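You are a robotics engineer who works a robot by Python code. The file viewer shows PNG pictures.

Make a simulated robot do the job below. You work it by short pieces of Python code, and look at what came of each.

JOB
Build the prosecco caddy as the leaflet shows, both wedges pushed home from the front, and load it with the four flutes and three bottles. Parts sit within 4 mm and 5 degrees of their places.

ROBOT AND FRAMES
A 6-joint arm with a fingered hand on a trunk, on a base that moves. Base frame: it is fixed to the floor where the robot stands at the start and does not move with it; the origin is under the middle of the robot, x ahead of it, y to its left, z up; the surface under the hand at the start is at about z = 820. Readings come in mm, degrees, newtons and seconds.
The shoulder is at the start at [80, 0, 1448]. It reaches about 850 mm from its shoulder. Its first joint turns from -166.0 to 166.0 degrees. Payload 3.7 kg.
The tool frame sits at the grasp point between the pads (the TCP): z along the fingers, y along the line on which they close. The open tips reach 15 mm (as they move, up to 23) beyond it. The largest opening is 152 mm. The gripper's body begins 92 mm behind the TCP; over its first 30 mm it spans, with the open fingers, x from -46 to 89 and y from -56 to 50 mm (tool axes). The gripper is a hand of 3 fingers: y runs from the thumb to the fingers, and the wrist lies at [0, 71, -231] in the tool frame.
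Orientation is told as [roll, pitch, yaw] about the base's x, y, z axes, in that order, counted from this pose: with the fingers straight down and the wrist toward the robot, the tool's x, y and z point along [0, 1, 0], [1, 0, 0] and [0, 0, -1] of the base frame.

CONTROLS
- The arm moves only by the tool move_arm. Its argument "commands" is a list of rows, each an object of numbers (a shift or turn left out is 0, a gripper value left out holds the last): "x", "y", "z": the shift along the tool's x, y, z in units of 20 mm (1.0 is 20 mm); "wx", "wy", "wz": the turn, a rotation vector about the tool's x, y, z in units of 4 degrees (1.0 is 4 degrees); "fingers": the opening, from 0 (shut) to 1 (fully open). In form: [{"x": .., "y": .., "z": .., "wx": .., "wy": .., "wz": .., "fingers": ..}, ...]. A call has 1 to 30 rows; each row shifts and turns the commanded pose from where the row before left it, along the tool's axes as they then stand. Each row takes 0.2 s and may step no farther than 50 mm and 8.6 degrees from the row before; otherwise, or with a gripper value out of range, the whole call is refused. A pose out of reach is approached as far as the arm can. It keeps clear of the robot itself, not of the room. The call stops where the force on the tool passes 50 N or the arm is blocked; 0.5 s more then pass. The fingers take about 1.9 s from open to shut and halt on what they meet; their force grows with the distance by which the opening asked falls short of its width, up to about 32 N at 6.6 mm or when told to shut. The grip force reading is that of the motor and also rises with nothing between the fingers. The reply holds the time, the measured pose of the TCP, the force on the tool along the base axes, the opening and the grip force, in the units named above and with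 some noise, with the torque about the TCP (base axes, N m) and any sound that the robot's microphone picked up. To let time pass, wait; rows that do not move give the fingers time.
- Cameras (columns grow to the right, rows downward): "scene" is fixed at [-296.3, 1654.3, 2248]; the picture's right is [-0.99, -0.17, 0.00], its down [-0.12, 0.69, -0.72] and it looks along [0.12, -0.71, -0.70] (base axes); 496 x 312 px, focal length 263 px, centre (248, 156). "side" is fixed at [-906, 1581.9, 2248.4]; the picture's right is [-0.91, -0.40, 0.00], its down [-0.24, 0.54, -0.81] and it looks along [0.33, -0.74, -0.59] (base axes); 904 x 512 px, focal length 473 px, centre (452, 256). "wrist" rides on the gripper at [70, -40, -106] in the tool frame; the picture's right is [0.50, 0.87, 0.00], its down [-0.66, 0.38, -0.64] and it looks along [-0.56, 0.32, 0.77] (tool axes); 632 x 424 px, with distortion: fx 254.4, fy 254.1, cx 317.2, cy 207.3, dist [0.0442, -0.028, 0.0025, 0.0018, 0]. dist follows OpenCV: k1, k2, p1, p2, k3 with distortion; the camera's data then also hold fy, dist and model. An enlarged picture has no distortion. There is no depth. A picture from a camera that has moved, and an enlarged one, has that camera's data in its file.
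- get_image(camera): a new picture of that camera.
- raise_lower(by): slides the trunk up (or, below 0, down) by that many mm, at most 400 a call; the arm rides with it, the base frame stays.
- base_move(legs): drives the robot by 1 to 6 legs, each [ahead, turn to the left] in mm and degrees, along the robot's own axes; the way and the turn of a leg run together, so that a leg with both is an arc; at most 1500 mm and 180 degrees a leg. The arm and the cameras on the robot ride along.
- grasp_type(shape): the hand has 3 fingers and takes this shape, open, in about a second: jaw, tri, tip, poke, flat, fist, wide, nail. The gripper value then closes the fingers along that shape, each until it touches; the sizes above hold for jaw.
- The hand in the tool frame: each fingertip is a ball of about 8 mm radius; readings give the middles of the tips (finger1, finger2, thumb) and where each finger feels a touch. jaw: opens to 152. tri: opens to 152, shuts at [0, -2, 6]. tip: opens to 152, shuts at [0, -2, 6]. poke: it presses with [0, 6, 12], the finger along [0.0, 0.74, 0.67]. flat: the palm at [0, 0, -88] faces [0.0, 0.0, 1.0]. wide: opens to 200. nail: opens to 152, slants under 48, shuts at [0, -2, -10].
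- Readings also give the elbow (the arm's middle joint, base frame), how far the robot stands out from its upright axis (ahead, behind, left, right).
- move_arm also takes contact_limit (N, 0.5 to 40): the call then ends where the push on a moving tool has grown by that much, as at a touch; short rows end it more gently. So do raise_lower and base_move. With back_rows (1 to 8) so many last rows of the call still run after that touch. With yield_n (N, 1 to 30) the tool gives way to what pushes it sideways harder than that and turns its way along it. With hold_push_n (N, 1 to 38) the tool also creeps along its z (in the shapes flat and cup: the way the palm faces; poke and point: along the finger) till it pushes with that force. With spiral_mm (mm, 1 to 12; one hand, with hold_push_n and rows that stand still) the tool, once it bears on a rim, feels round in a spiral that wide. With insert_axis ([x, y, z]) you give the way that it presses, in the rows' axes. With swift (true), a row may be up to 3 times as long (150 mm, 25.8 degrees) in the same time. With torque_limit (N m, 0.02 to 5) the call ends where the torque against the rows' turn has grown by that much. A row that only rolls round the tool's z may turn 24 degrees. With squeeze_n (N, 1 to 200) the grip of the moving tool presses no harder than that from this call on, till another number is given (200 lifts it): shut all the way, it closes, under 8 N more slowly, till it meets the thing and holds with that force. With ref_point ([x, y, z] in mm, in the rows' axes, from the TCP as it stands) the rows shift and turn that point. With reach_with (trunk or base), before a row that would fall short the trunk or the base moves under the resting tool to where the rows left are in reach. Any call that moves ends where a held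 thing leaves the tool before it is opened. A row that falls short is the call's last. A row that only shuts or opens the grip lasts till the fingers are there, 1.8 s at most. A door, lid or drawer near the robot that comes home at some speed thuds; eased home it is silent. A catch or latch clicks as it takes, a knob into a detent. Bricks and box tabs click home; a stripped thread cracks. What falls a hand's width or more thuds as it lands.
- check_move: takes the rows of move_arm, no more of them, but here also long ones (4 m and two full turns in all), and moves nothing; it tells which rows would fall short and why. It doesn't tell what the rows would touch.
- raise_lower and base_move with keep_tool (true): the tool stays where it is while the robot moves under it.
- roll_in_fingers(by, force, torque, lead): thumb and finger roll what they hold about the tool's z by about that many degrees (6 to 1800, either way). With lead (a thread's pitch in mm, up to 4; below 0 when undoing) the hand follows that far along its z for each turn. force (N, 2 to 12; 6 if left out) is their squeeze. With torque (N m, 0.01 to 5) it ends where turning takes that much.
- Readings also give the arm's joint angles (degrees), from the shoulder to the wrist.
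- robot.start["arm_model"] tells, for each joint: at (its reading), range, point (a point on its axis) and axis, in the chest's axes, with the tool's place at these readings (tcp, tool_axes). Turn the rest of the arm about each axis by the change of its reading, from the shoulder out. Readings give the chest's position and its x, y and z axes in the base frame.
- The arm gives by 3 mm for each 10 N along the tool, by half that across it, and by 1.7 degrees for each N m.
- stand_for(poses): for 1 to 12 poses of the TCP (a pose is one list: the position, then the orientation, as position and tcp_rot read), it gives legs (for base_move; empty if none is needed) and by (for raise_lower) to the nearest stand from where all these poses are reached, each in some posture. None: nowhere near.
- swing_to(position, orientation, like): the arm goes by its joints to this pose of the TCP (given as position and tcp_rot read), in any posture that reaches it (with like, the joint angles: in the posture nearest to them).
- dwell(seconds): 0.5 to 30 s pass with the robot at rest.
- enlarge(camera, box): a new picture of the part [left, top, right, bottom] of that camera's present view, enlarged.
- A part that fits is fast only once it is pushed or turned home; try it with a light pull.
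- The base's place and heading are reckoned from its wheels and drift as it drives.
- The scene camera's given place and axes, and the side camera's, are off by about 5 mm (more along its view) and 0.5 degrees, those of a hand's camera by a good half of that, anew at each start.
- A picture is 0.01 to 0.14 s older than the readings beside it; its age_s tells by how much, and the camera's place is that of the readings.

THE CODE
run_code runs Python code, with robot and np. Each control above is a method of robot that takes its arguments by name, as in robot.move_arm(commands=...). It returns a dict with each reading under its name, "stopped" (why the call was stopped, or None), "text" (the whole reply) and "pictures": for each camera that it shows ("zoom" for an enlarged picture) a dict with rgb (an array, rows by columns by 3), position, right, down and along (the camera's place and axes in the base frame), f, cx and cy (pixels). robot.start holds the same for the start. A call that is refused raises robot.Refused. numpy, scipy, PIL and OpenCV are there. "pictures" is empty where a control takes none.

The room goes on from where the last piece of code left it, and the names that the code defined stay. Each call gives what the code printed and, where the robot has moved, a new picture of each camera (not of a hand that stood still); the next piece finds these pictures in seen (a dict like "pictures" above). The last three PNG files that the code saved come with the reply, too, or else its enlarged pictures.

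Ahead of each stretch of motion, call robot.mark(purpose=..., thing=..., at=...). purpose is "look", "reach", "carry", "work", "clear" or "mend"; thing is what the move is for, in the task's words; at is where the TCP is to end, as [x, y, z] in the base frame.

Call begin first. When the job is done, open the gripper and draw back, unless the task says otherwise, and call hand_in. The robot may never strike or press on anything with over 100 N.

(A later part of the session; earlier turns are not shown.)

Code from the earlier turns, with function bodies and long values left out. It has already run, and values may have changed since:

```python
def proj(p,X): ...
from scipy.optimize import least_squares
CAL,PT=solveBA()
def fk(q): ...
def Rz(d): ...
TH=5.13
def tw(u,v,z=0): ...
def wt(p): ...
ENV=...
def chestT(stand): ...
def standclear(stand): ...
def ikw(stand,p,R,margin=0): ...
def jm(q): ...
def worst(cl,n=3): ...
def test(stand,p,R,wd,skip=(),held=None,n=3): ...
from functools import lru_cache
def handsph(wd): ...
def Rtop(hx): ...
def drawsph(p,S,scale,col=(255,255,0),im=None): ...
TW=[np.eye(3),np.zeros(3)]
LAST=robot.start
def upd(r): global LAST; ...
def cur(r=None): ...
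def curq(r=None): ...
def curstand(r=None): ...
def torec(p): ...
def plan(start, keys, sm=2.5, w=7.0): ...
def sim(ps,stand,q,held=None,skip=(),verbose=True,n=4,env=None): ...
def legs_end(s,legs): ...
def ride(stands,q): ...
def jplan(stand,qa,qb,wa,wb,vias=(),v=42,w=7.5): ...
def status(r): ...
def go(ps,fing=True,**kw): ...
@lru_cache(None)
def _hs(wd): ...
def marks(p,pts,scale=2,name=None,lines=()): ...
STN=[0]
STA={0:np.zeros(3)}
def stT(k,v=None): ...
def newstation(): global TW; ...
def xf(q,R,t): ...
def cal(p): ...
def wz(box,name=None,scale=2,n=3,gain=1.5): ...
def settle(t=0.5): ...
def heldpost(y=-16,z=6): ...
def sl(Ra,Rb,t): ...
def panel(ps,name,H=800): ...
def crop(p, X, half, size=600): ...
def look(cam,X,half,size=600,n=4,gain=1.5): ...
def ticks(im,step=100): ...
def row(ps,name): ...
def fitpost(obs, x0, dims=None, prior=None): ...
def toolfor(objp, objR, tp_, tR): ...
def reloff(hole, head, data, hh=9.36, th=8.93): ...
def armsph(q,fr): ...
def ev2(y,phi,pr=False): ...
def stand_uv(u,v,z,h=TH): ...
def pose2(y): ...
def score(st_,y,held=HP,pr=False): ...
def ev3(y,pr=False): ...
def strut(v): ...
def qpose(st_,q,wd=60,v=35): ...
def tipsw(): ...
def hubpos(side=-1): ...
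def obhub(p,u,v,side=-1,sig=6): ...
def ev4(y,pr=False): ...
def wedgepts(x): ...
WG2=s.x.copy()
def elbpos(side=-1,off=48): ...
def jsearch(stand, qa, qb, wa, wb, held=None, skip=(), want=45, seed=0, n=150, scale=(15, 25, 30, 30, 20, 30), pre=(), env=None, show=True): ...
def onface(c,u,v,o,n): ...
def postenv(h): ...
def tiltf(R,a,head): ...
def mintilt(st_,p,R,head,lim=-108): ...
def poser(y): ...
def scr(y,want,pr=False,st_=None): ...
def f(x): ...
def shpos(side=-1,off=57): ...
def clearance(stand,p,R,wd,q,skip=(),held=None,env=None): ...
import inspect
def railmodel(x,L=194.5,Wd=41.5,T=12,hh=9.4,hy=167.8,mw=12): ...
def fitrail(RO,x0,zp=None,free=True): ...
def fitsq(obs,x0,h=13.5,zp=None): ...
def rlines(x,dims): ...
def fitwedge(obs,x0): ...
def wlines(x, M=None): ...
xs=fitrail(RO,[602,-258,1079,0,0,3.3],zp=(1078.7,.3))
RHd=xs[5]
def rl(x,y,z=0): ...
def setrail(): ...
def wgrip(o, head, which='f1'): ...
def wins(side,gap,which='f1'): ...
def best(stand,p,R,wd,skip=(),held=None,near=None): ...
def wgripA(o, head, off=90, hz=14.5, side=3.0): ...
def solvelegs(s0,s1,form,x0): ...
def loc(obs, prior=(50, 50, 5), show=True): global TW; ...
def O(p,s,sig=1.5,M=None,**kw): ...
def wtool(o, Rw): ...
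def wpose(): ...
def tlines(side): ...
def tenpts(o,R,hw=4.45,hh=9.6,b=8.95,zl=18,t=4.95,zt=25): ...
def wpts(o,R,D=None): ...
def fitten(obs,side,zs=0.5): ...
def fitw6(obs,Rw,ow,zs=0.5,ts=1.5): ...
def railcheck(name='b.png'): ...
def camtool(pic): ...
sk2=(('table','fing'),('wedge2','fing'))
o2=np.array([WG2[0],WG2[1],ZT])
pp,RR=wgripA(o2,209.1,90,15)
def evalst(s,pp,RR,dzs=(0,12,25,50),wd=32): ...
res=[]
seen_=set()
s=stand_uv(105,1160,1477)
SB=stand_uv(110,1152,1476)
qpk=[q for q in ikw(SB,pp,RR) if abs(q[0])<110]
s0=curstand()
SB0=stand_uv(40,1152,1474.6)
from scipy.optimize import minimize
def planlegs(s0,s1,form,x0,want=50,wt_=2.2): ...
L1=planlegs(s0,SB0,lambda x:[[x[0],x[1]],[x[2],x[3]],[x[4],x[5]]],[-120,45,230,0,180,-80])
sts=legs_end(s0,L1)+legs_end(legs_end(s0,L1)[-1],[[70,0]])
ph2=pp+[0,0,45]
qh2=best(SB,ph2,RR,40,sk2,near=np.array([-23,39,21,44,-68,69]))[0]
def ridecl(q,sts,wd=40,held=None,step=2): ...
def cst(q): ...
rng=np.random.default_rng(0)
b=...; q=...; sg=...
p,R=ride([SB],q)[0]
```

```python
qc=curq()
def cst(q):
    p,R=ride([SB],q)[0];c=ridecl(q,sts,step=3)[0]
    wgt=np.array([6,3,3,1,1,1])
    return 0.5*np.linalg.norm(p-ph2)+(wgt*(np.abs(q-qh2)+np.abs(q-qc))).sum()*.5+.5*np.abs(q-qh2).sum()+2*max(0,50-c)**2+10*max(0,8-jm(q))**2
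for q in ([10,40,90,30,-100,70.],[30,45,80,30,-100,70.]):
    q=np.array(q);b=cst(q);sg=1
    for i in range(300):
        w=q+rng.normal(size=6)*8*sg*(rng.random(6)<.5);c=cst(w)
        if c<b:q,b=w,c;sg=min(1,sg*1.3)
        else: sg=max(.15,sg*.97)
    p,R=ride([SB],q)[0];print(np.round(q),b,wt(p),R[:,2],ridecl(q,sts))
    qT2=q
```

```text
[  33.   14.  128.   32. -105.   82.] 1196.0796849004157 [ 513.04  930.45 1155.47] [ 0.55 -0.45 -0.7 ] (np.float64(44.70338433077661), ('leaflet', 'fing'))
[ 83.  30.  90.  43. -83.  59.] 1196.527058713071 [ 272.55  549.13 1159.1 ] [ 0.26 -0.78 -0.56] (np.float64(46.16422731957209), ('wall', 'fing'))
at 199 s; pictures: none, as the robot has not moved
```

```python
qT2=np.array([30,16,124,32,-105,78.]);print(ridecl(qT2,sts,step=1))
S=curstand()
V=jsearch(S,qc,qT2,36,40,want=50,n=150)
psT=plan((*cur(),36),jplan(S,qc,qT2,36,40,V,v=45),sm=1.5);r_=sim(psT,S,qc)
print(np.round([p for p,_,_ in psT][::4]))
V2=jsearch(SB,qT2,qh2,40,40,want=28,n=300,skip=sk2)
pT,RT=ride([SB],qT2)[0]
psI=plan((pT,RT,40),jplan(SB,qT2,qh2,40,40,V2,v=36),sm=1.5);r_=sim(psI,SB,qT2,skip=sk2,n=8)
print(np.round([wt(p) for p,_,_ in psI][::2]));print(np.round(r_['qs'][::2]))
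```

```text
(np.float64(24.795524956761028), ('wall', 'fing'))
  cost 884 [[75.0, 19.0, 135.0, -9.0, -100.0, -82.0], [55.0, 11.0, 105.0, -16.0, -114.0, -3.0]]
  rows 30 max step 9 jm 7 min|q5| 83 q0 [ 105.   48.   73.  -14.  -83. -160.] q1 [  30.   16.  124.   32. -105.   78.]
   [('wedgeR/fing', 36, 1), ('tenR/fing', 38, 2), ('rail/fing', 49, 2), ('column/arm', 60, 0)]
[[ 551. -390. 1144.]
 [ 662. -313. 1150.]
 [ 759. -204. 1161.]
 [ 813. -110. 1164.]
 [ 839.  -35. 1156.]
 [ 848.   34. 1140.]
 [ 843.  119. 1130.]
 [ 820.  232. 1144.]]
  cost 1086 [[1.0, 4.0, 127.0, -8.0, -95.0, 206.0], [-36.0, -24.0, 177.0, -51.0, -73.0, 145.0]]
  rows 28 max step 9 jm 11 min|q5| 80 q0 [  30.   16.  124.   32. -105.   78.] q1 [-23.  30.  50.  40. -83.  83.]
   [('leaflet/arm', 6, 25), ('wall/fing', 16, 24), ('wall/arm', 18, 28), ('wall/hand', 22, 23), ('leaflet/fing', 29, 15), ('leaflet/hand', 42, 18), ('column/arm', 69, 0), ('pot/fing', 96, 20)]
[[ 1095.  -675.  -932.]
 [ 1078.  -684.  -934.]
 [ 1051.  -700.  -938.]
 [ 1024.  -721.  -950.]
 [  998.  -750.  -970.]
 [  976.  -793. -1003.]
 [  974.  -835. -1022.]
 [  975.  -872. -1019.]
 [  970.  -913. -1008.]
 [  960.  -957.  -994.]
 [  942. -1004.  -980.]
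 [  918. -1050.  -968.]
 [  890. -1090.  -965.]
 [  866. -1121.  -973.]
 [  852. -1137.  -982.]]
[[  30.   16.  124.   32. -105.   78.]
 [  28.   15.  125.   29. -104.   87.]
 [  24.   13.  125.   24. -103.  101.]
 [  19.   11.  127.   18. -101.  116.]
 [  12.    8.  130.    9.  -98.  132.]
 [  -1.    2.  135.   -5.  -92.  150.]
 [ -14.   -2.  135.  -13.  -86.  150.]
 [ -20.   -2.  130.  -13.  -83.  142.]
 [ -23.    1.  123.   -9.  -81.  133.]
 [ -25.    4.  114.   -4.  -81.  124.]
 [ -26.    8.  103.    4.  -80.  115.]
 [ -26.   13.   90.   12.  -81.  106.]
 [ -25.   19.   76.   23.  -82.   97.]
 [ -24.   25.   62.   34.  -83.   89.]
 [ -23.   30.   50.   40.  -83.   83.]]
at 199 s; pictures: none, as the robot has not moved
```

```python
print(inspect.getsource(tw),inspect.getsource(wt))
RT=Rz(TH);print(wt(o2))
from scipy.interpolate import CubicSpline
def topt(stand,qa,qb,wa,wb,held=None,skip=(),want=35,N=8,init=None,wants=None,upright=None,env=None,nfev=40,jmm=9,wc=1.0):
    # joint-space path with N inner knots; wants: {(object,part):mm}; upright: (axis in tool, weight)
    c,Rc=chestT(stand);t=np.linspace(0,1,N+2);env=env or ENV;wants=wants or {}
    Q0=qa+(qb-qa)*t[:,None] if init is None else np.stack([np.interp(t,np.linspace(0,1,len(init)),np.array(init)[:,j]) for j in range(6)],1)
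    @lru_cache(20000)
    def ev(q,w):
        q=np.array(q);p,R,_=fk(q);p=Rc@p+c;R=Rc@R;cl=clearance(stand,p,R,w,q,skip,held,env)
        r=[wc*max(0,wants.get(k,want)-v) for k,v in cl.items()]+[3*max(0,jmm-jm(q)),2*max(0,22-abs(q[4])),2*max(0,25-q[2])]
        if upright is not None: r+=list(upright[1]*np.degrees((R@upright[0])[:2]))
        return p,np.array(r)
    def res(x):
        Q=np.vstack([qa,x.reshape(N,6),qb]);Qm=(Q[1:]+Q[:-1])/2;A=np.empty((2*N+3,6));A[::2]=Q;A[1::2]=Qm
        E=[ev(tuple(q),round(wa+(wb-wa)*i/(2*N+2))) for i,q in enumerate(A)];P=np.array([e[0] for e in E])[::2]
        return np.concatenate([e[1] for e in E[1:-1]]+[np.diff(P,axis=0).ravel()*0.10,np.diff(P,2,axis=0).ravel()*0.12,np.diff(Q,axis=0).ravel()*0.15,np.diff(Q,2,axis=0).ravel()*0.35])
    s=least_squares(res,Q0[1:-1].ravel(),max_nfev=nfev,diff_step=None,x_scale=10.)
    Q=np.vstack([qa,s.x.reshape(N,6),qb]);cs=CubicSpline(t,Q,bc_type='natural');print('  topt cost',round(s.cost))
    return cs
def cskeys(stand,cs,wa,wb,v=42,n=24):
    return [(*ride([stand],cs(t))[0],wa+(wb-wa)*t,v if np.isscalar(v) else np.interp(t,np.linspace(0,1,len(v)),v)) for t in np.linspace(0,1,n+1)[1:]]
import time;t0=time.time()
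qT2=np.array([33,14,128,32,-105,82.]);print(ridecl(qT2,sts,step=1))
cs=topt(SB,qT2,qh2,40,40,skip=sk2,want=35,wants={('leaflet','arm'):22,('wall','arm'):22},init=[qT2,[10,15,110,35,-100,85],[-10,22,80,40,-90,85],qh2],wc=2);print(time.time()-t0)
psI=plan((*ride([SB],qT2)[0],40),cskeys(SB,cs,40,40,[42,36,20]),sm=1.2);r_=sim(psI,SB,qT2,skip=sk2,n=8)
print(np.round([wt(p) for p,_,_ in psI][::2]));print(np.round(r_['qs'][::2]))
```

```text
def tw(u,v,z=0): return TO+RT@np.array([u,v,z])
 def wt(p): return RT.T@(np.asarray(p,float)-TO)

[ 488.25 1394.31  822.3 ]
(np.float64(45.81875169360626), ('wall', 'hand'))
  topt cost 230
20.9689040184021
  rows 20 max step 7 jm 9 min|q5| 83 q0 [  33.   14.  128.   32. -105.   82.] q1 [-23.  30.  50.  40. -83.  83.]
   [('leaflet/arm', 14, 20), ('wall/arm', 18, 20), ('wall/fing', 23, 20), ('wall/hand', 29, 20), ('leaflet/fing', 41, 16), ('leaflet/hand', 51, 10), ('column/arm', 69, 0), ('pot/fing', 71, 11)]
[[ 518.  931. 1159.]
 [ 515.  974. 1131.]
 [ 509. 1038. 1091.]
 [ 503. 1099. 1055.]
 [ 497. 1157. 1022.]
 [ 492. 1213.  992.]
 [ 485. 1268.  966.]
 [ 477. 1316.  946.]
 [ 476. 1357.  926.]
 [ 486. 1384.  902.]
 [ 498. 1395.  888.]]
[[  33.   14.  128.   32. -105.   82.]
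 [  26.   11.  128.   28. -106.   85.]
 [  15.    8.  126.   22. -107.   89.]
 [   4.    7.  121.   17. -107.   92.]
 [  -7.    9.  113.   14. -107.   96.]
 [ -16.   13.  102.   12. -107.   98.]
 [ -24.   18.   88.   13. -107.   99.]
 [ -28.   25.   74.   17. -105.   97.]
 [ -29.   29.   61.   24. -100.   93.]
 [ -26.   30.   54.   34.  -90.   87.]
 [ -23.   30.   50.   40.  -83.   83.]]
at 199 s; pictures: none, as the robot has not moved
```

```python
cs1=topt(S,qc,qT2,36,40,want=48,N=6,nfev=20)
psT=plan((*cur(),36),cskeys(S,cs1,36,40,45),sm=1.5);r_=sim(psT,S,qc)
print(np.round([p for p,_,_ in psT][::4]))
assert r_ and r_['cl']>30 and r_['step']<14 and r_['jm']>4
robot.mark(purpose='reach',thing='wedge',at=torec(pp))
go(psT);print(curq())
s0=curstand();sts=legs_end(s0,L1);print(ridecl(curq(),sts,step=1),min(standclear(s) for s in sts))
a1=look('side',rl(0,-167.7,10),40,900,n=8,gain=1.5);b1=look('scene',rl(0,-167.7,10),40,900,n=8,gain=1.5)
L=wlines(None,(Rz(RHd),rl(-9,-167.7,0)))+tlines(-1)[:3]
row([marks(a1,{},1,lines=L),b1],'a.png')
```

```text
topt cost 522
  rows 30 max step 9 jm 9 min|q5| 83 q0 [ 105.   48.   73.  -14.  -83. -160.] q1 [  33.   14.  128.   32. -105.   82.]
   [('wedgeR/fing', 39, 1), ('tenR/fing', 42, 2), ('tenL/hand', 47, 13), ('rail/fing', 50, 0)]
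[[ 551. -390. 1144.]
 [ 609. -333. 1153.]
 [ 678. -256. 1163.]
 [ 739. -176. 1169.]
 [ 781.  -87. 1170.]
 [ 802.    9. 1165.]
 [ 808.  109. 1160.]
 [ 803.  210. 1157.]]
stop: None | p [ 798.7  242.9 1156.6] rot [ 44.  -15.8 -79. ] w 37.4 g 0.2 F [-0.1, 0.0, -0.2] T [0.0, 0.03, 0.01] q [  33.   14.  128.   32. -105.   82.] stand [ 279.7  107.9   39.  1474.6]
  err [ 0.8  0.4 -0.6] [ 0.2 -0.2 -0. ]
[  33.2   14.3  127.7   32.2 -104.9   81.9]
(np.float64(48.85196112619387), ('leaflet', 'fing')) 49.212429178324214
at 206 s; pictures: scene, wrist, side, a.png
```

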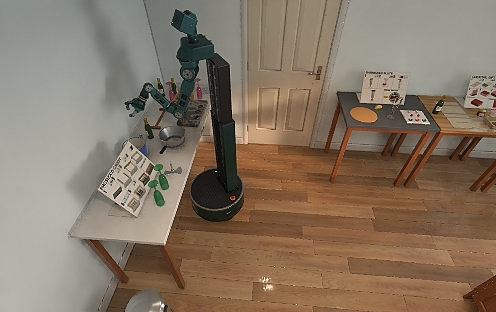

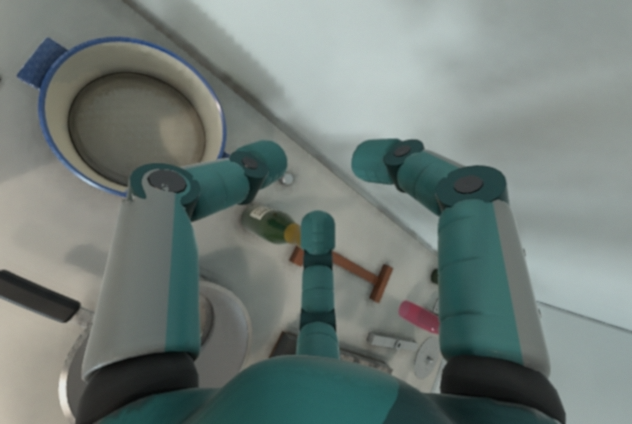

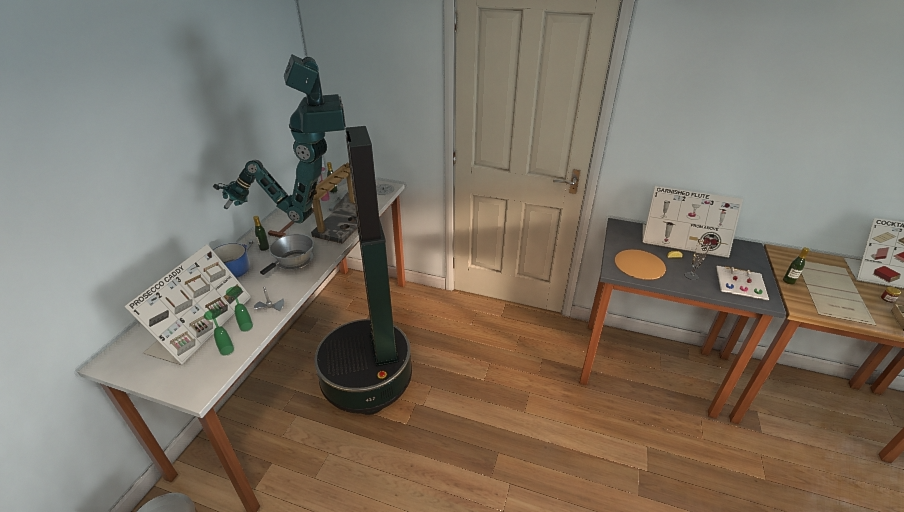

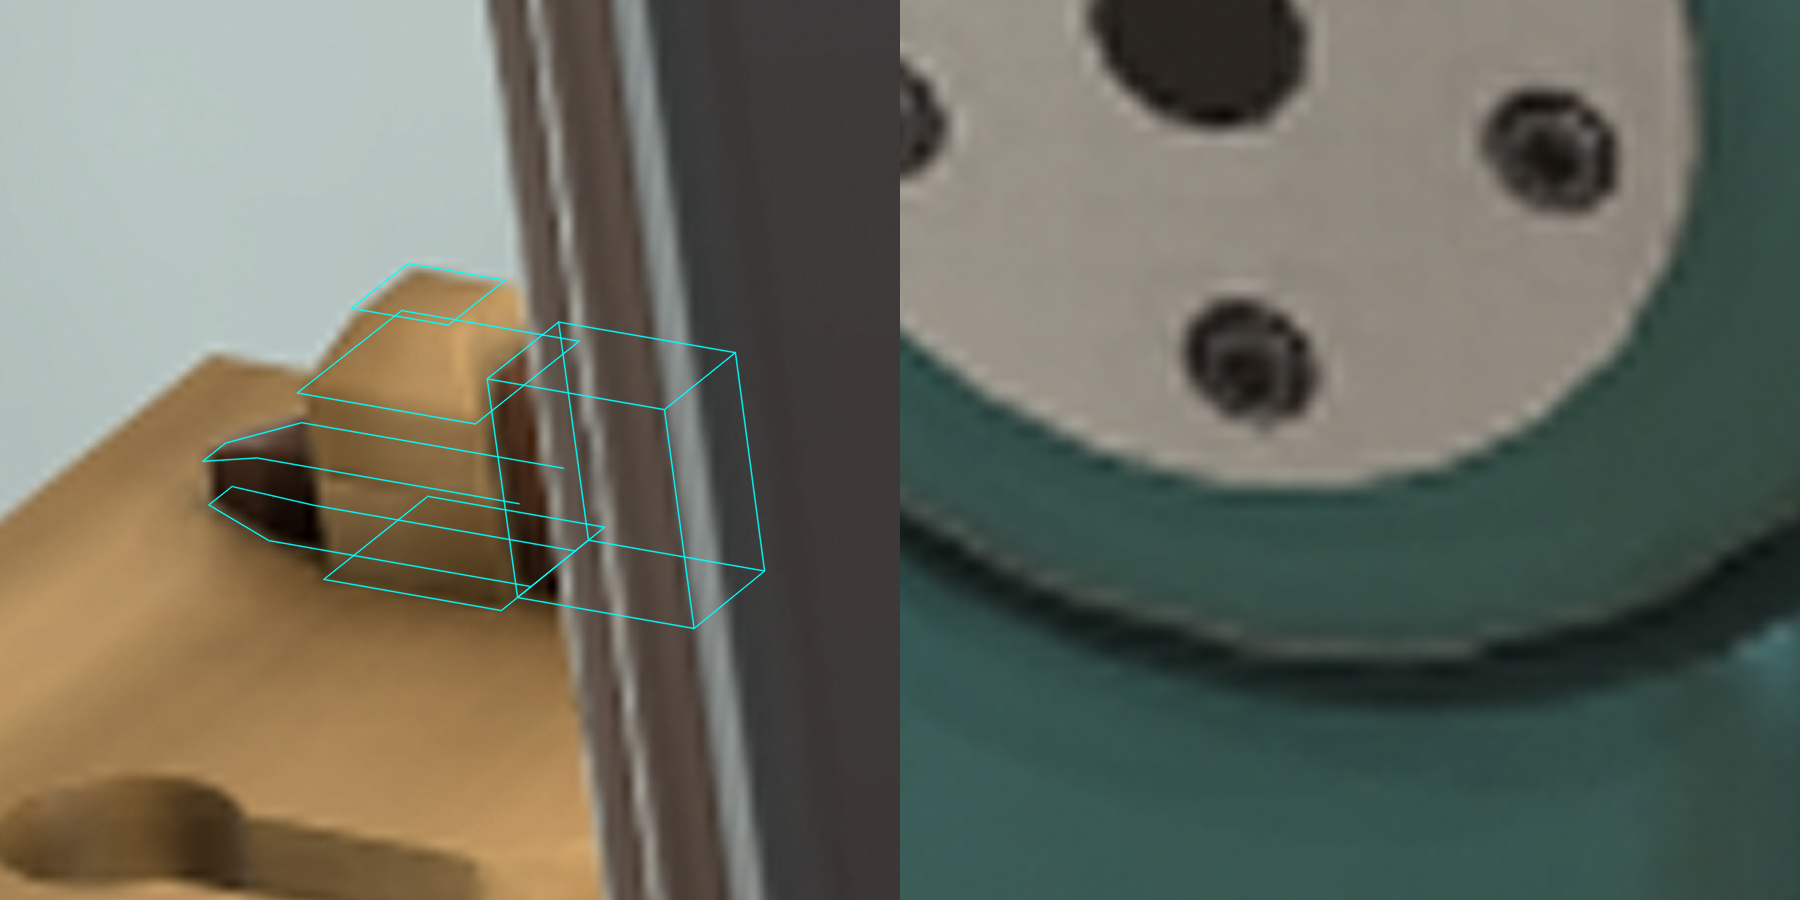

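```python
r=upd(robot.base_move(legs=L1));status(r);settle();newstation()
w1=wz([0,0,632,424],None,n=4)
pts={k:PT[k] for k in PT if k in ('btA','wL','wM','wR','pk1','pk2','btB','lTR','lTL','lf','lc','pin','barh','BL','BR','FR','FLb')}
marks(w1,pts,2,'w.png',lines=rlines(xs[:6],xs[6:])[:1])
H=cur()[0]+[-40,0,60]
a=look('side',H,200,900,n=6);b=look('scene',H,200,900,n=6)
p,R=cur();tp={'f1':p+R@LAST['fingertips'][0],'f2':p+R@LAST['fingertips'][1],'th':p+R@LAST['fingertips'][2],'h-':hubpos(-1),'h+':hubpos(1)}
row([marks(a,tp,1),marks(b,tp,1)],'a.png')
```

```text
stop: None | p [ 835.7  158.9 1157. ] rot [  43.8  -15.8 -113.6] w 37.4 g 0.0 F [-0.2, -0.1, 0.2] T [0.0, -0.03, -0.01] q [  33.   14.  128.   32. -105.   82.] stand [ 331.1  346.1    4.2 1475. ]
stop: None | p [ 835.4  158.9 1157.3] rot [  43.9  -16.  -113.7] w 37.4 g 0.0 F [-0.5, 0.3, 0.1] T [0.0, 0.0, -0.01] q [  33.   14.  128.   32. -105.   82.] stand [ 330.6  346.2    4.2 1475. ]
at 214 s; pictures: scene, wrist, side, w.png, a.png
```

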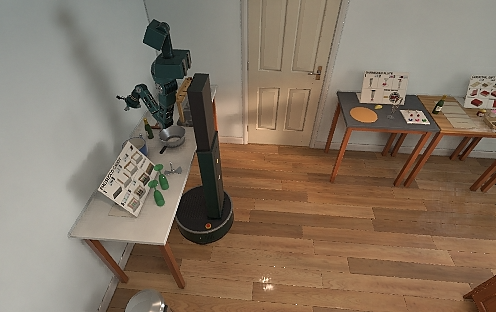

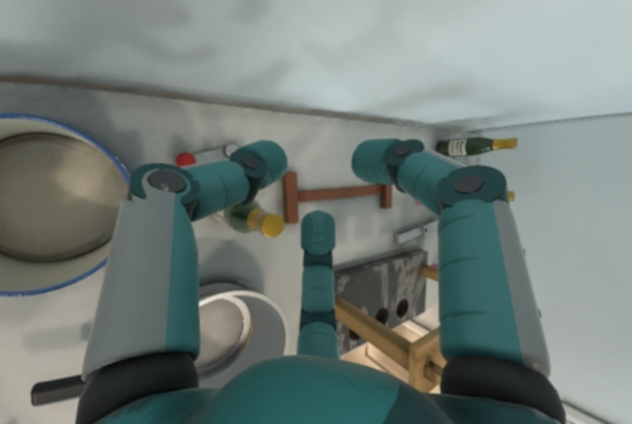

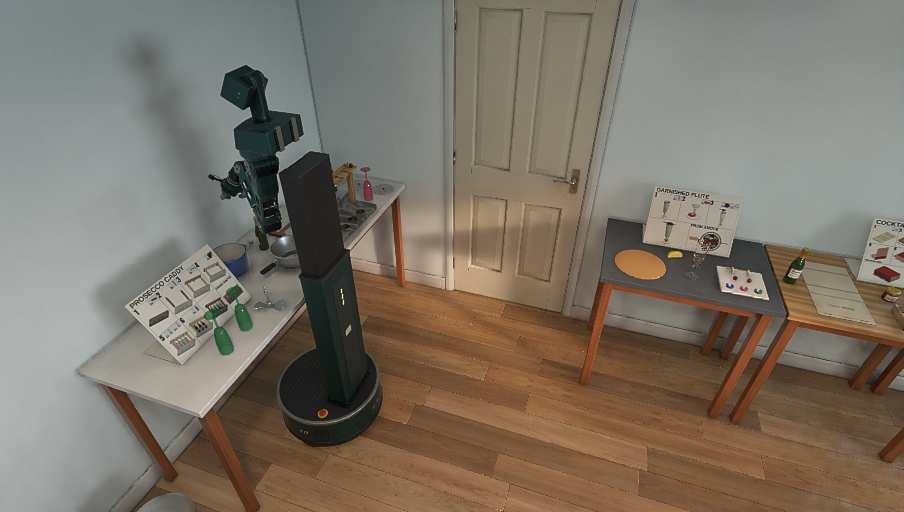

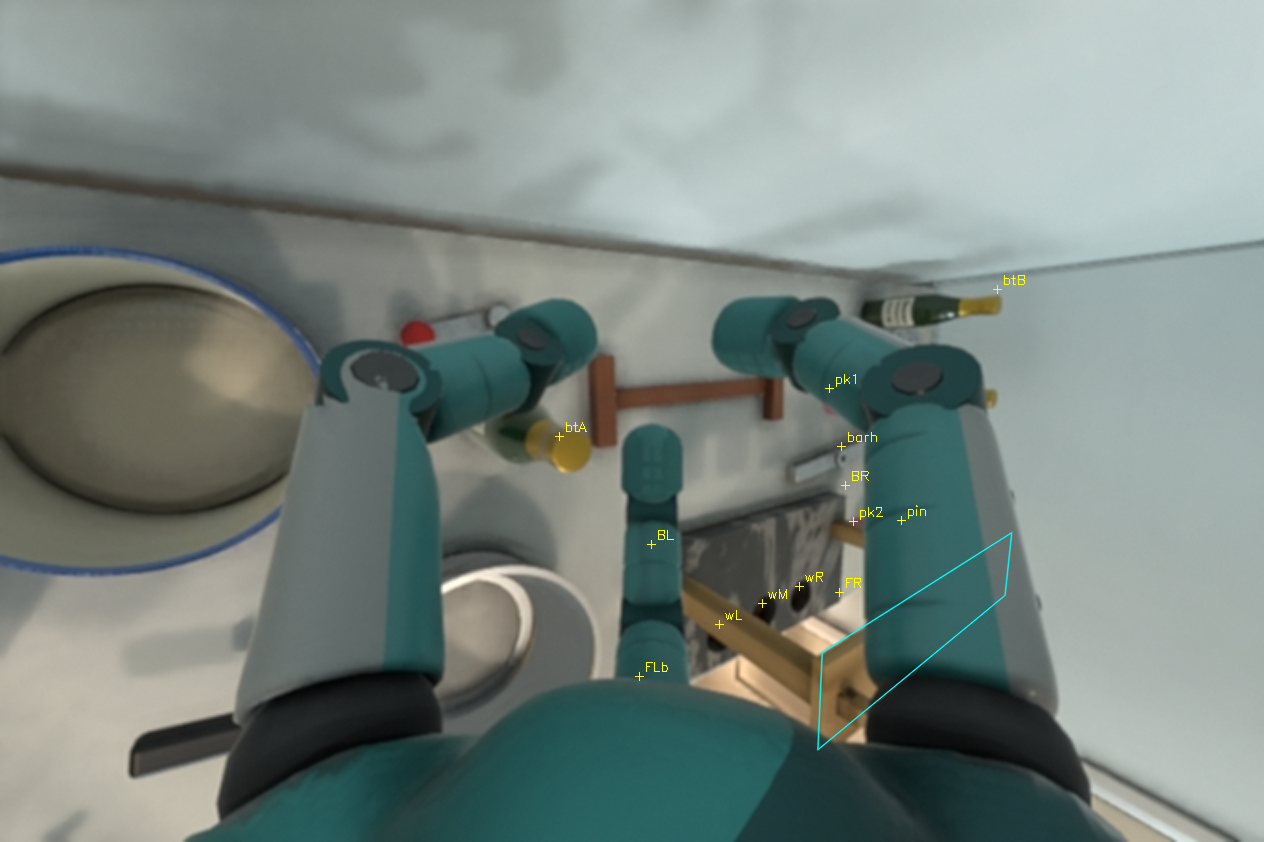

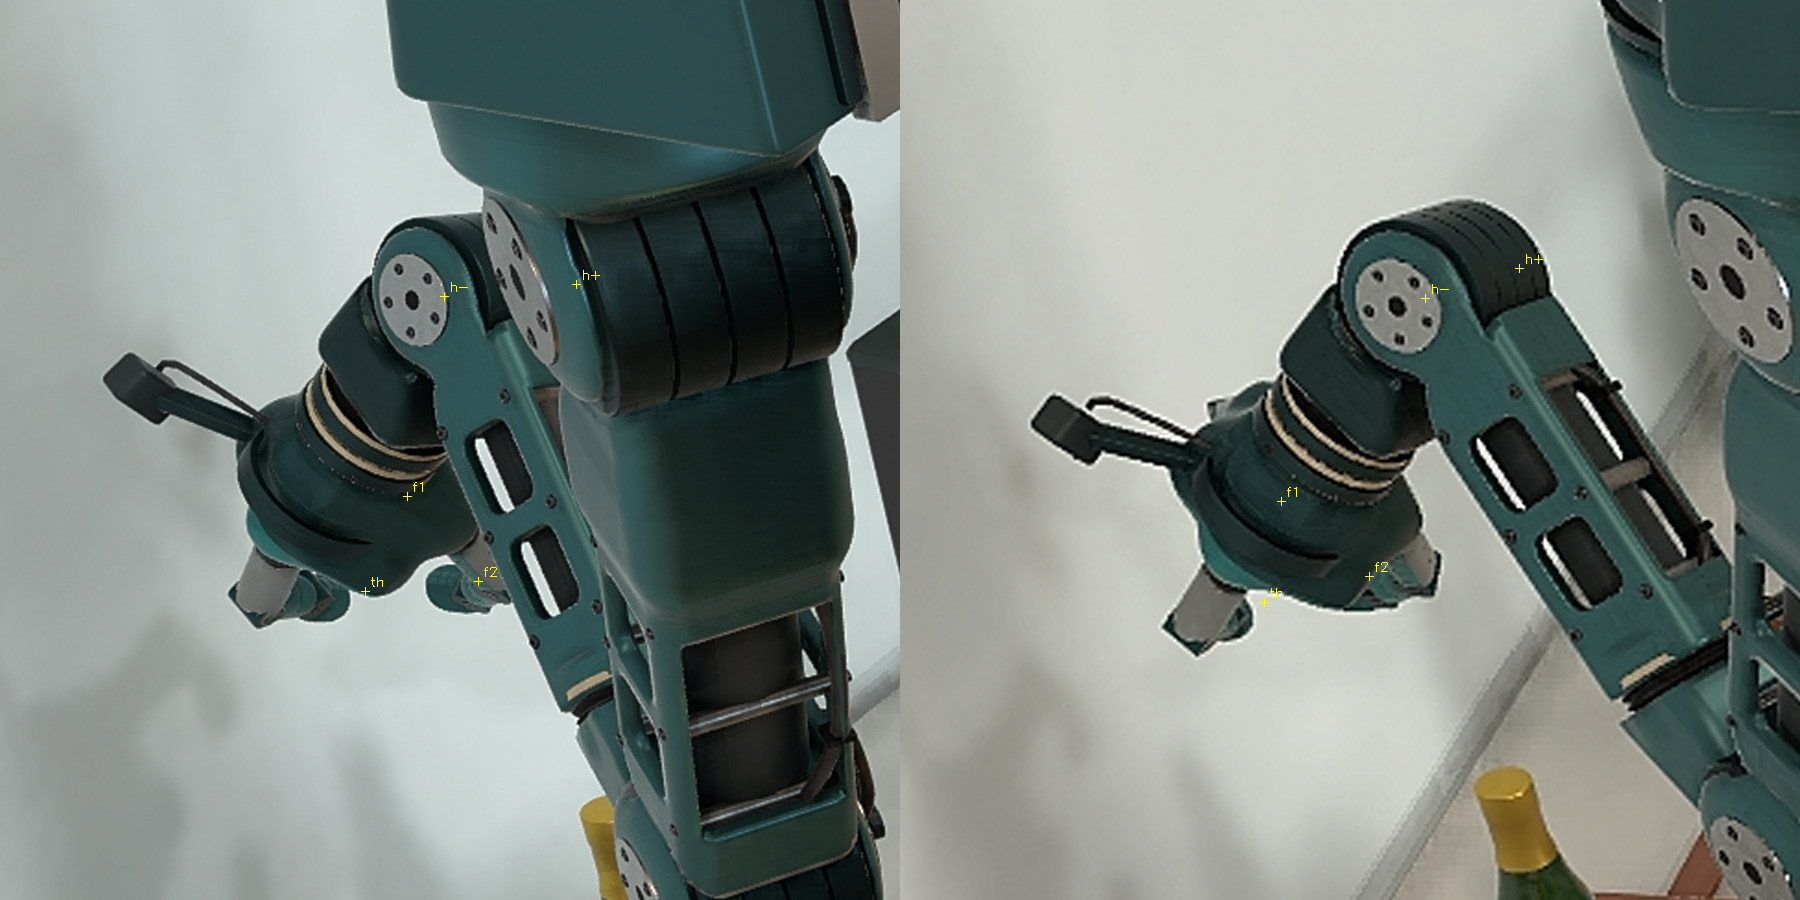

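```python
def rec(X): return TW[0].T@(np.asarray(X,float)-TW[1])
def loc(obs,robs=(),prior=(50,50,5),show=True):
    # obs: wrist sightings of known points; robs: (fixed pic, robot point in reckoned frame,u,v,sigma)
    global TW
    k=STN[0];x0=STA[k].copy()
    def res(x):
        STA[k]=x;T=stT(k)
        return np.concatenate([(proj(cal(p),np.asarray(X,float))-[u,v])/s for p,X,u,v,s in obs]+[(proj(cal(p),T[0]@X+T[1])-[u,v])/s for p,X,u,v,s in robs]+[(x-x0)/prior])
    s=least_squares(res,x0,loss='soft_l1');STA[k]=s.x;TW=list(stT(k))
    if show: print('res',np.round(s.fun[:-3],1),'\nshift',np.round(s.x-x0,2),'stand',np.round(curstand(),1),'tcp',np.round(cur()[0],1))
hb=rec(hubpos(-1))
loc(O(w1,2,1.2,PT,btA=(569,452),btB=(999,304),BR=(845,494),wR=(799,597),barh=(841,458)),[(a,hb,412,299,3),(b,hb,496,307,3)])
def allsph():
    p,R=cur();q=curq();c,Rc=chestT(curstand());Hs=handsph(LAST['width']);As=armsph(q,fk(q)[2])
    return np.vstack([np.c_[Hs[:,:3]@R.T+p,Hs[:,3]],np.c_[As[:,:3]@Rc.T+c,As[:,3]]])
row([drawsph(a,allsph(),1),drawsph(b,allsph(),1)],'a.png');print(wt([*curstand()[:2],0]))
```

```text
res [ 0.8  0.7 -0.2 -0.   0.6  0.7  0.7 -0.4  0.9 -0.5  0.7 -0.1 -0.  -0.9] 
shift [8.42 2.63 0.67] stand [ 339.   348.9    4.9 1475. ] tcp [ 846.   167.5 1157.3]
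[ -32.17 1151.36    0.  ]
at 214 s; pictures: a.png
```

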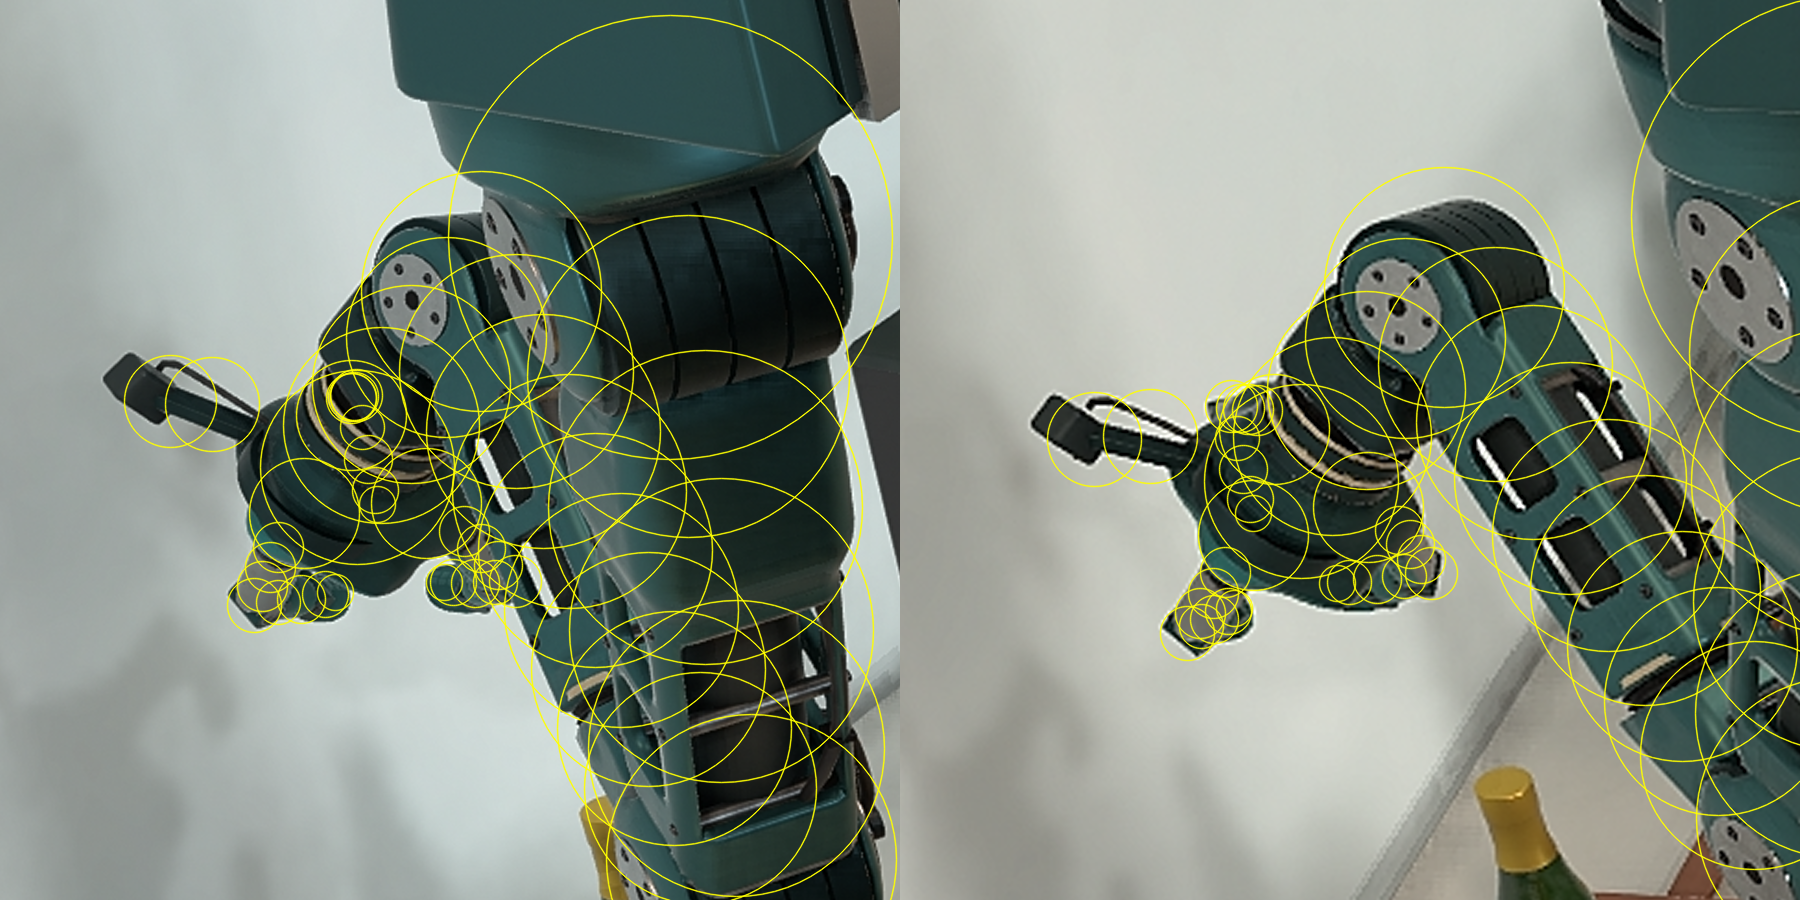

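```python
_hs0=_hs
@lru_cache(None)
def _hs(wd):
    S=_hs0(wd).copy();S[-2]=(79,-46,-116,19);S[-1]=(58,-33,-128,19)
    return np.vstack([S,[(0,0,-122,50)]])
s0=curstand();sts=legs_end(s0,[[60,0]]);print(ridecl(curq(),sts,step=1),standclear(sts[-1]),evalst(sts[-1],pp,RR))
r=upd(robot.base_move(legs=[[60,0]]));status(r);settle();newstation()
w1=wz([0,0,632,424],None,n=4)
marks(w1,pts,2,'w.png',lines=rlines(xs[:6],xs[6:])[:1])
H=hubpos(-1)
a=look('side',H,100,700,n=6);b=look('scene',H,100,700,n=6)
row([marks(a,{'h':H},1),marks(b,{'h':H},1)],'a.png')
```

```text
(np.float64(41.09918214586719), ('wall', 'hand')) 35.92796537002266 [(24, 'wallf', 15, 13), (16, 'leafa', 32, 30), (14, 'leafa', 40, 38), (16, 'leafa', 51, 32)]
stop: None | p [ 904.8  172.  1156.9] rot [  44.   -16.  -113.1] w 37.4 g 0.0 F [0.3, -0.9, -0.3] T [-0.04, 0.02, 0.01] q [  33.   14.  128.   32. -105.   82.] stand [ 398.9  353.7    4.8 1474.9]
stop: None | p [ 904.8  171.8 1156.8] rot [  44.   -16.  -113.1] w 37.4 g 0.1 F [-0.5, -0.1, 0.2] T [0.0, 0.04, 0.0] q [  33.   14.  128.   32. -105.   82.] stand [ 399.9  354.4    4.8 1473.9]
at 216 s; pictures: scene, wrist, side, w.png, a.png
```

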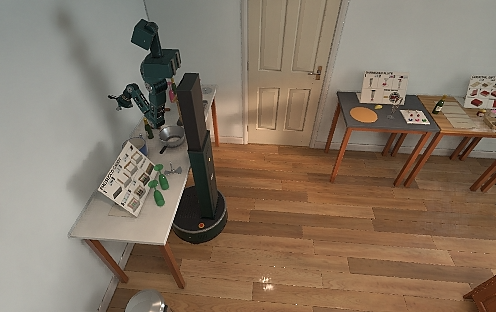

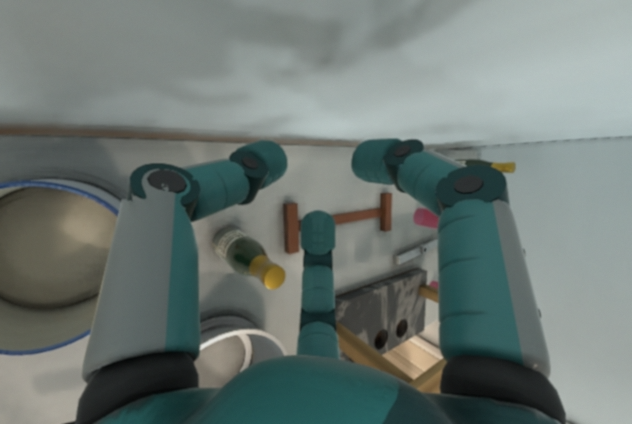

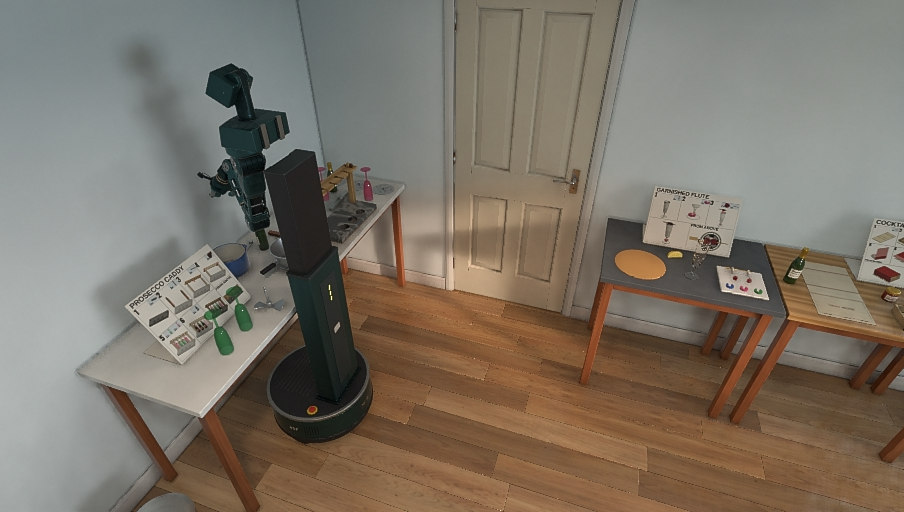

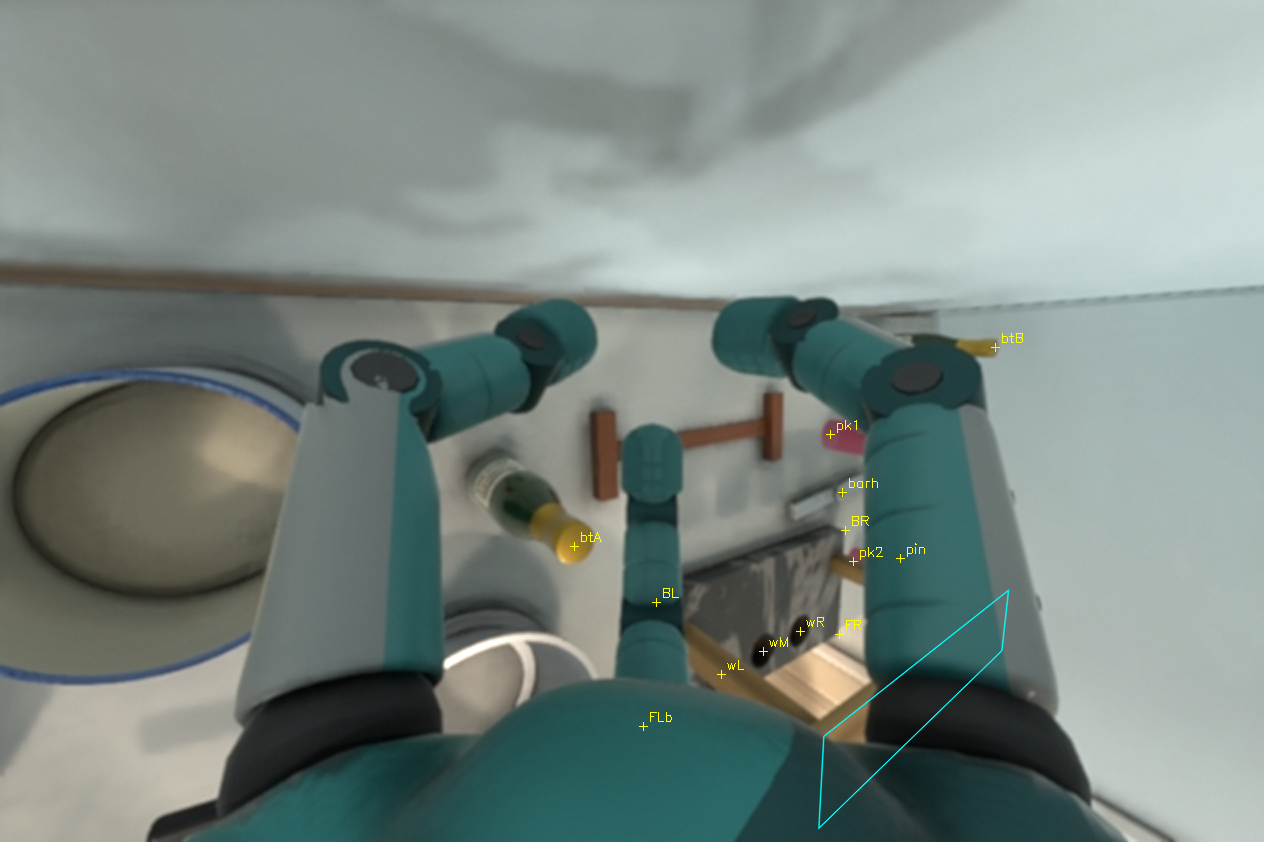

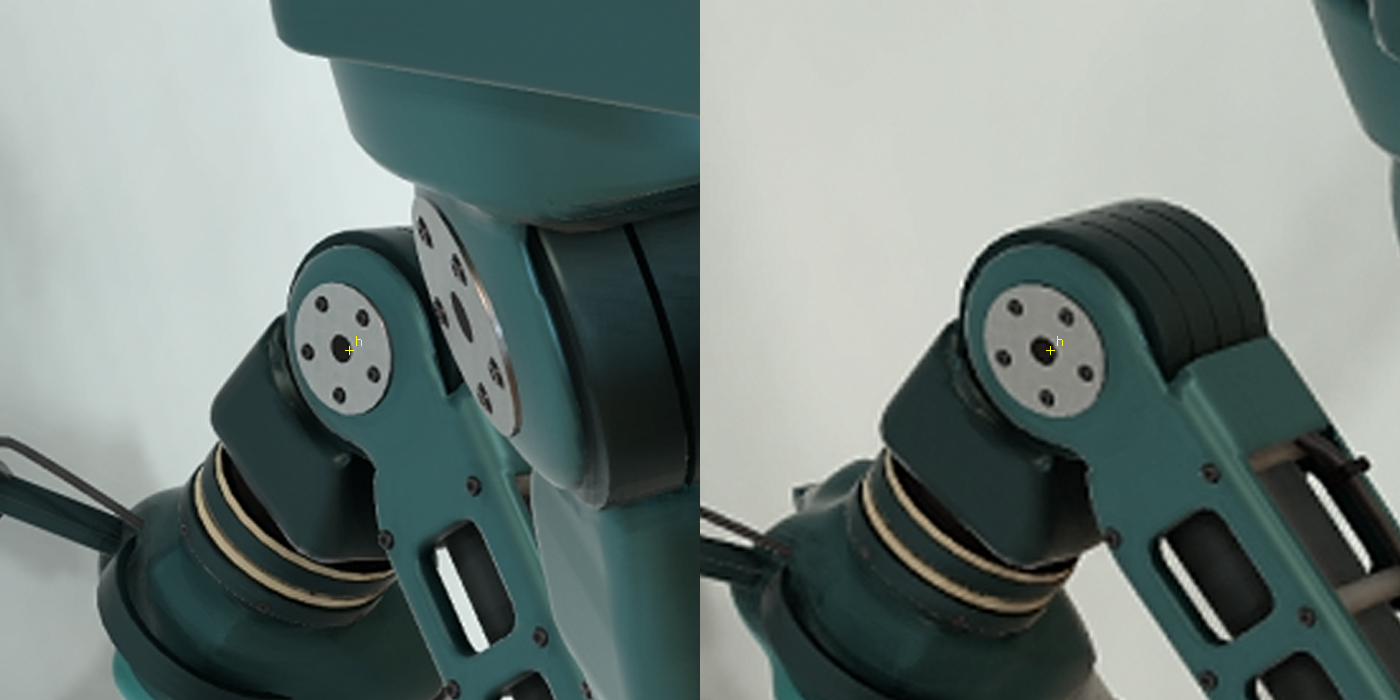

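```python
hb=rec(hubpos(-1))
loc(O(w1,2,1.2,PT,btA=(574,545),btB=(995,348),wR=(800,630),wM=(764,650)),[(a,hb,341,349,4),(b,hb,343,351,4)],prior=(5,5,.5))
S=curstand();qc=curq();print(evalst(S,pp,RR))
ph2=pp+[0,0,40];qh2=best(S,ph2,RR,40,sk2,near=np.array([-23,39,21,44,-68,69]))[0]
cs=topt(S,qc,qh2,38,40,skip=sk2,want=35,wants={('leaflet','arm'):22,('wall','arm'):22},init=[cs(t) for t in np.linspace(0,1,10)],wc=2,nfev=15)
psI=plan((*cur(),38),cskeys(S,cs,38,40,[42,36,18]),sm=1.2);r_=sim(psI,S,qc,skip=sk2,n=8)
for i,((p,R,w),q) in enumerate(zip(psI,r_['qs'])):
    cl=clearance(S,p,R,w,q,sk2);print(i,np.round(wt(p)),np.round(q),worst(cl,3))
```

```text
res [ 0.7  1.2  0.3 -0.5  0.4  0.6  0.3  0.4  0.7  0.3  0.2  0. ] 
shift [ 1.78  1.86 -0.17] stand [ 401.6  356.2    4.6 1473.9] tcp [ 906.   172.2 1156.8]
[(17, 'leafa', 26, 24), (11, 'leafa', 36, 34), (10, 'leafa', 43, 37), (13, 'leafa', 53, 31)]
  topt cost 253
  rows 21 max step 8 jm 9 min|q5| 82 q0 [  33.   14.  128.   32. -105.   82.] q1 [-24.  30.  50.  40. -82.  83.]
   [('leaflet/arm', 11, 21), ('wall/arm', 18, 21), ('wall/fing', 23, 21), ('wall/hand', 24, 21), ('leaflet/fing', 40, 16), ('leaflet/hand', 41, 14), ('column/arm', 69, 0), ('pot/fing', 76, 11)]
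0 [ 517.  925. 1157.] [  33.   14.  128.   32. -105.   82.] [(('wall', 'hand'), 40), (('wall', 'fing'), 52), (('column', 'arm'), 69)]
1 [ 517.  937. 1150.] [  31.   13.  128.   31. -105.   82.] [(('wall', 'hand'), 39), (('wall', 'fing'), 53), (('column', 'arm'), 69)]
2 [ 514.  968. 1132.] [  26.   11.  129.   28. -106.   83.] [(('wall', 'hand'), 37), (('wall', 'fing'), 54), (('column', 'arm'), 69)]
3 [ 511.  999. 1114.] [  21.    9.  129.   25. -106.   85.] [(('wall', 'hand'), 37), (('wall', 'fing'), 56), (('column', 'arm'), 69)]
4 [ 507. 1030. 1097.] [  16.    7.  128.   22. -106.   86.] [(('wall', 'hand'), 37), (('wall', 'fing'), 56), (('column', 'arm'), 69)]
5 [ 504. 1061. 1079.] [  10.    6.  126.   19. -107.   88.] [(('wall', 'hand'), 37), (('wall', 'fing'), 54), (('column', 'arm'), 69)]
6 [ 501. 1094. 1061.] [   4.    6.  124.   16. -107.   90.] [(('wall', 'hand'), 37), (('wall', 'fing'), 52), (('column', 'arm'), 69)]
7 [ 499. 1124. 1045.] [  -2.    6.  120.   14. -107.   92.] [(('wall', 'hand'), 37), (('wall', 'fing'), 50), (('leaflet', 'hand'), 68)]
8 [ 497. 1154. 1028.] [  -8.    7.  116.   12. -107.   94.] [(('wall', 'hand'), 37), (('wall', 'fing'), 47), (('leaflet', 'hand'), 51)]
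9 [ 496. 1183. 1013.] [ -13.    9.  111.   10. -107.   96.] [(('wall', 'hand'), 37), (('leaflet', 'hand'), 43), (('wall', 'fing'), 45)]
10 [ 494. 1212.  998.] [ -18.   12.  104.    9. -107.   97.] [(('wall', 'hand'), 38), (('leaflet', 'hand'), 42), (('wall', 'fing'), 43)]
11 [ 492. 1239.  985.] [ -22.   14.   98.    8. -107.   98.] [(('leaflet', 'arm'), 38), (('wall', 'hand'), 40), (('wall', 'fing'), 41)]
12 [ 489. 1264.  974.] [ -26.   17.   91.    9. -107.   99.] [(('leaflet', 'arm'), 33), (('wall', 'fing'), 41), (('leaflet', 'hand'), 43)]
13 [ 486. 1289.  964.] [ -29.   21.   83.   10. -107.   99.] [(('leaflet', 'arm'), 30), (('wall', 'fing'), 42), (('leaflet', 'hand'), 42)]
14 [ 482. 1312.  954.] [ -31.   24.   76.   12. -106.   98.] [(('leaflet', 'arm'), 29), (('leaflet', 'hand'), 41), (('wall', 'fing'), 44)]
15 [ 479. 1334.  945.] [ -32.   27.   69.   15. -105.   96.] [(('leaflet', 'arm'), 30), (('leaflet', 'hand'), 42), (('leaflet', 'fing'), 43)]
16 [ 477. 1354.  935.] [ -32.   30.   62.   19. -103.   94.] [(('leaflet', 'arm'), 31), (('wall', 'arm'), 38), (('leaflet', 'fing'), 40)]
17 [ 479. 1369.  922.] [-31.  31.  57.  24. -99.  91.] [(('wall', 'arm'), 29), (('leaflet', 'arm'), 30), (('leaflet', 'fing'), 41)]
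18 [ 482. 1381.  908.] [-29.  31.  54.  29. -94.  89.] [(('wall', 'arm'), 23), (('leaflet', 'arm'), 25), (('wall', 'fing'), 38)]
19 [ 488. 1389.  896.] [-27.  31.  52.  34. -89.  86.] [(('leaflet', 'arm'), 19), (('wall', 'arm'), 20), (('wall', 'fing'), 32)]
20 [ 495. 1393.  887.] [-24.  30.  50.  39. -84.  84.] [(('leaflet', 'arm'), 13), (('wall', 'arm'), 18), (('wall', 'fing'), 25)]
21 [ 498. 1395.  883.] [-24.  30.  50.  40. -82.  83.] [(('leaflet', 'arm'), 11), (('wall', 'arm'), 18), (('wall', 'fing'), 23)]
at 216 s; pictures: none, as the robot has not moved
```

```python
robot.mark(purpose='reach',thing='wedge',at=torec(pp))
go(psI[:20]);settle()
W2=o2+Rz(209)@[5,0,10]
ww=look('wrist',W2,50,900,n=6)
row([ww['rgb'],marks(ww,{},1,lines=wlines(WG2))],'b.png')
H=tw(430,1300,1090)
a=look('side',H,200,900,n=6);b=look('scene',H,200,900,n=6)
row([drawsph(a,allsph()[-17:],1),drawsph(b,allsph()[-17:],1)],'a.png')
```

```text
stop: None | p [835.9 634.3 897.4] rot [ -3.9  -5.7 -55.5] w 37.1 g 0.1 F [-0.2, 0.1, 0.3] T [0.0, -0.01, 0.02] q [-27.  31.  51.  34. -89.  86.] stand [ 399.1  356.3    4.6 1473.9]
  err [0.4 2.7 1.2] [0.2 0.  0.2]
stop: None | p [835.7 634.1 897.4] rot [ -3.9  -5.8 -55.5] w 37.1 g 0.1 F [0.3, 0.5, 0.2] T [-0.03, 0.01, 0.0] q [-27.  31.  52.  34. -89.  86.] stand [ 399.2  356.1    4.6 1473.9]
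at 221 s; pictures: scene, wrist, side, b.png, a.png
```

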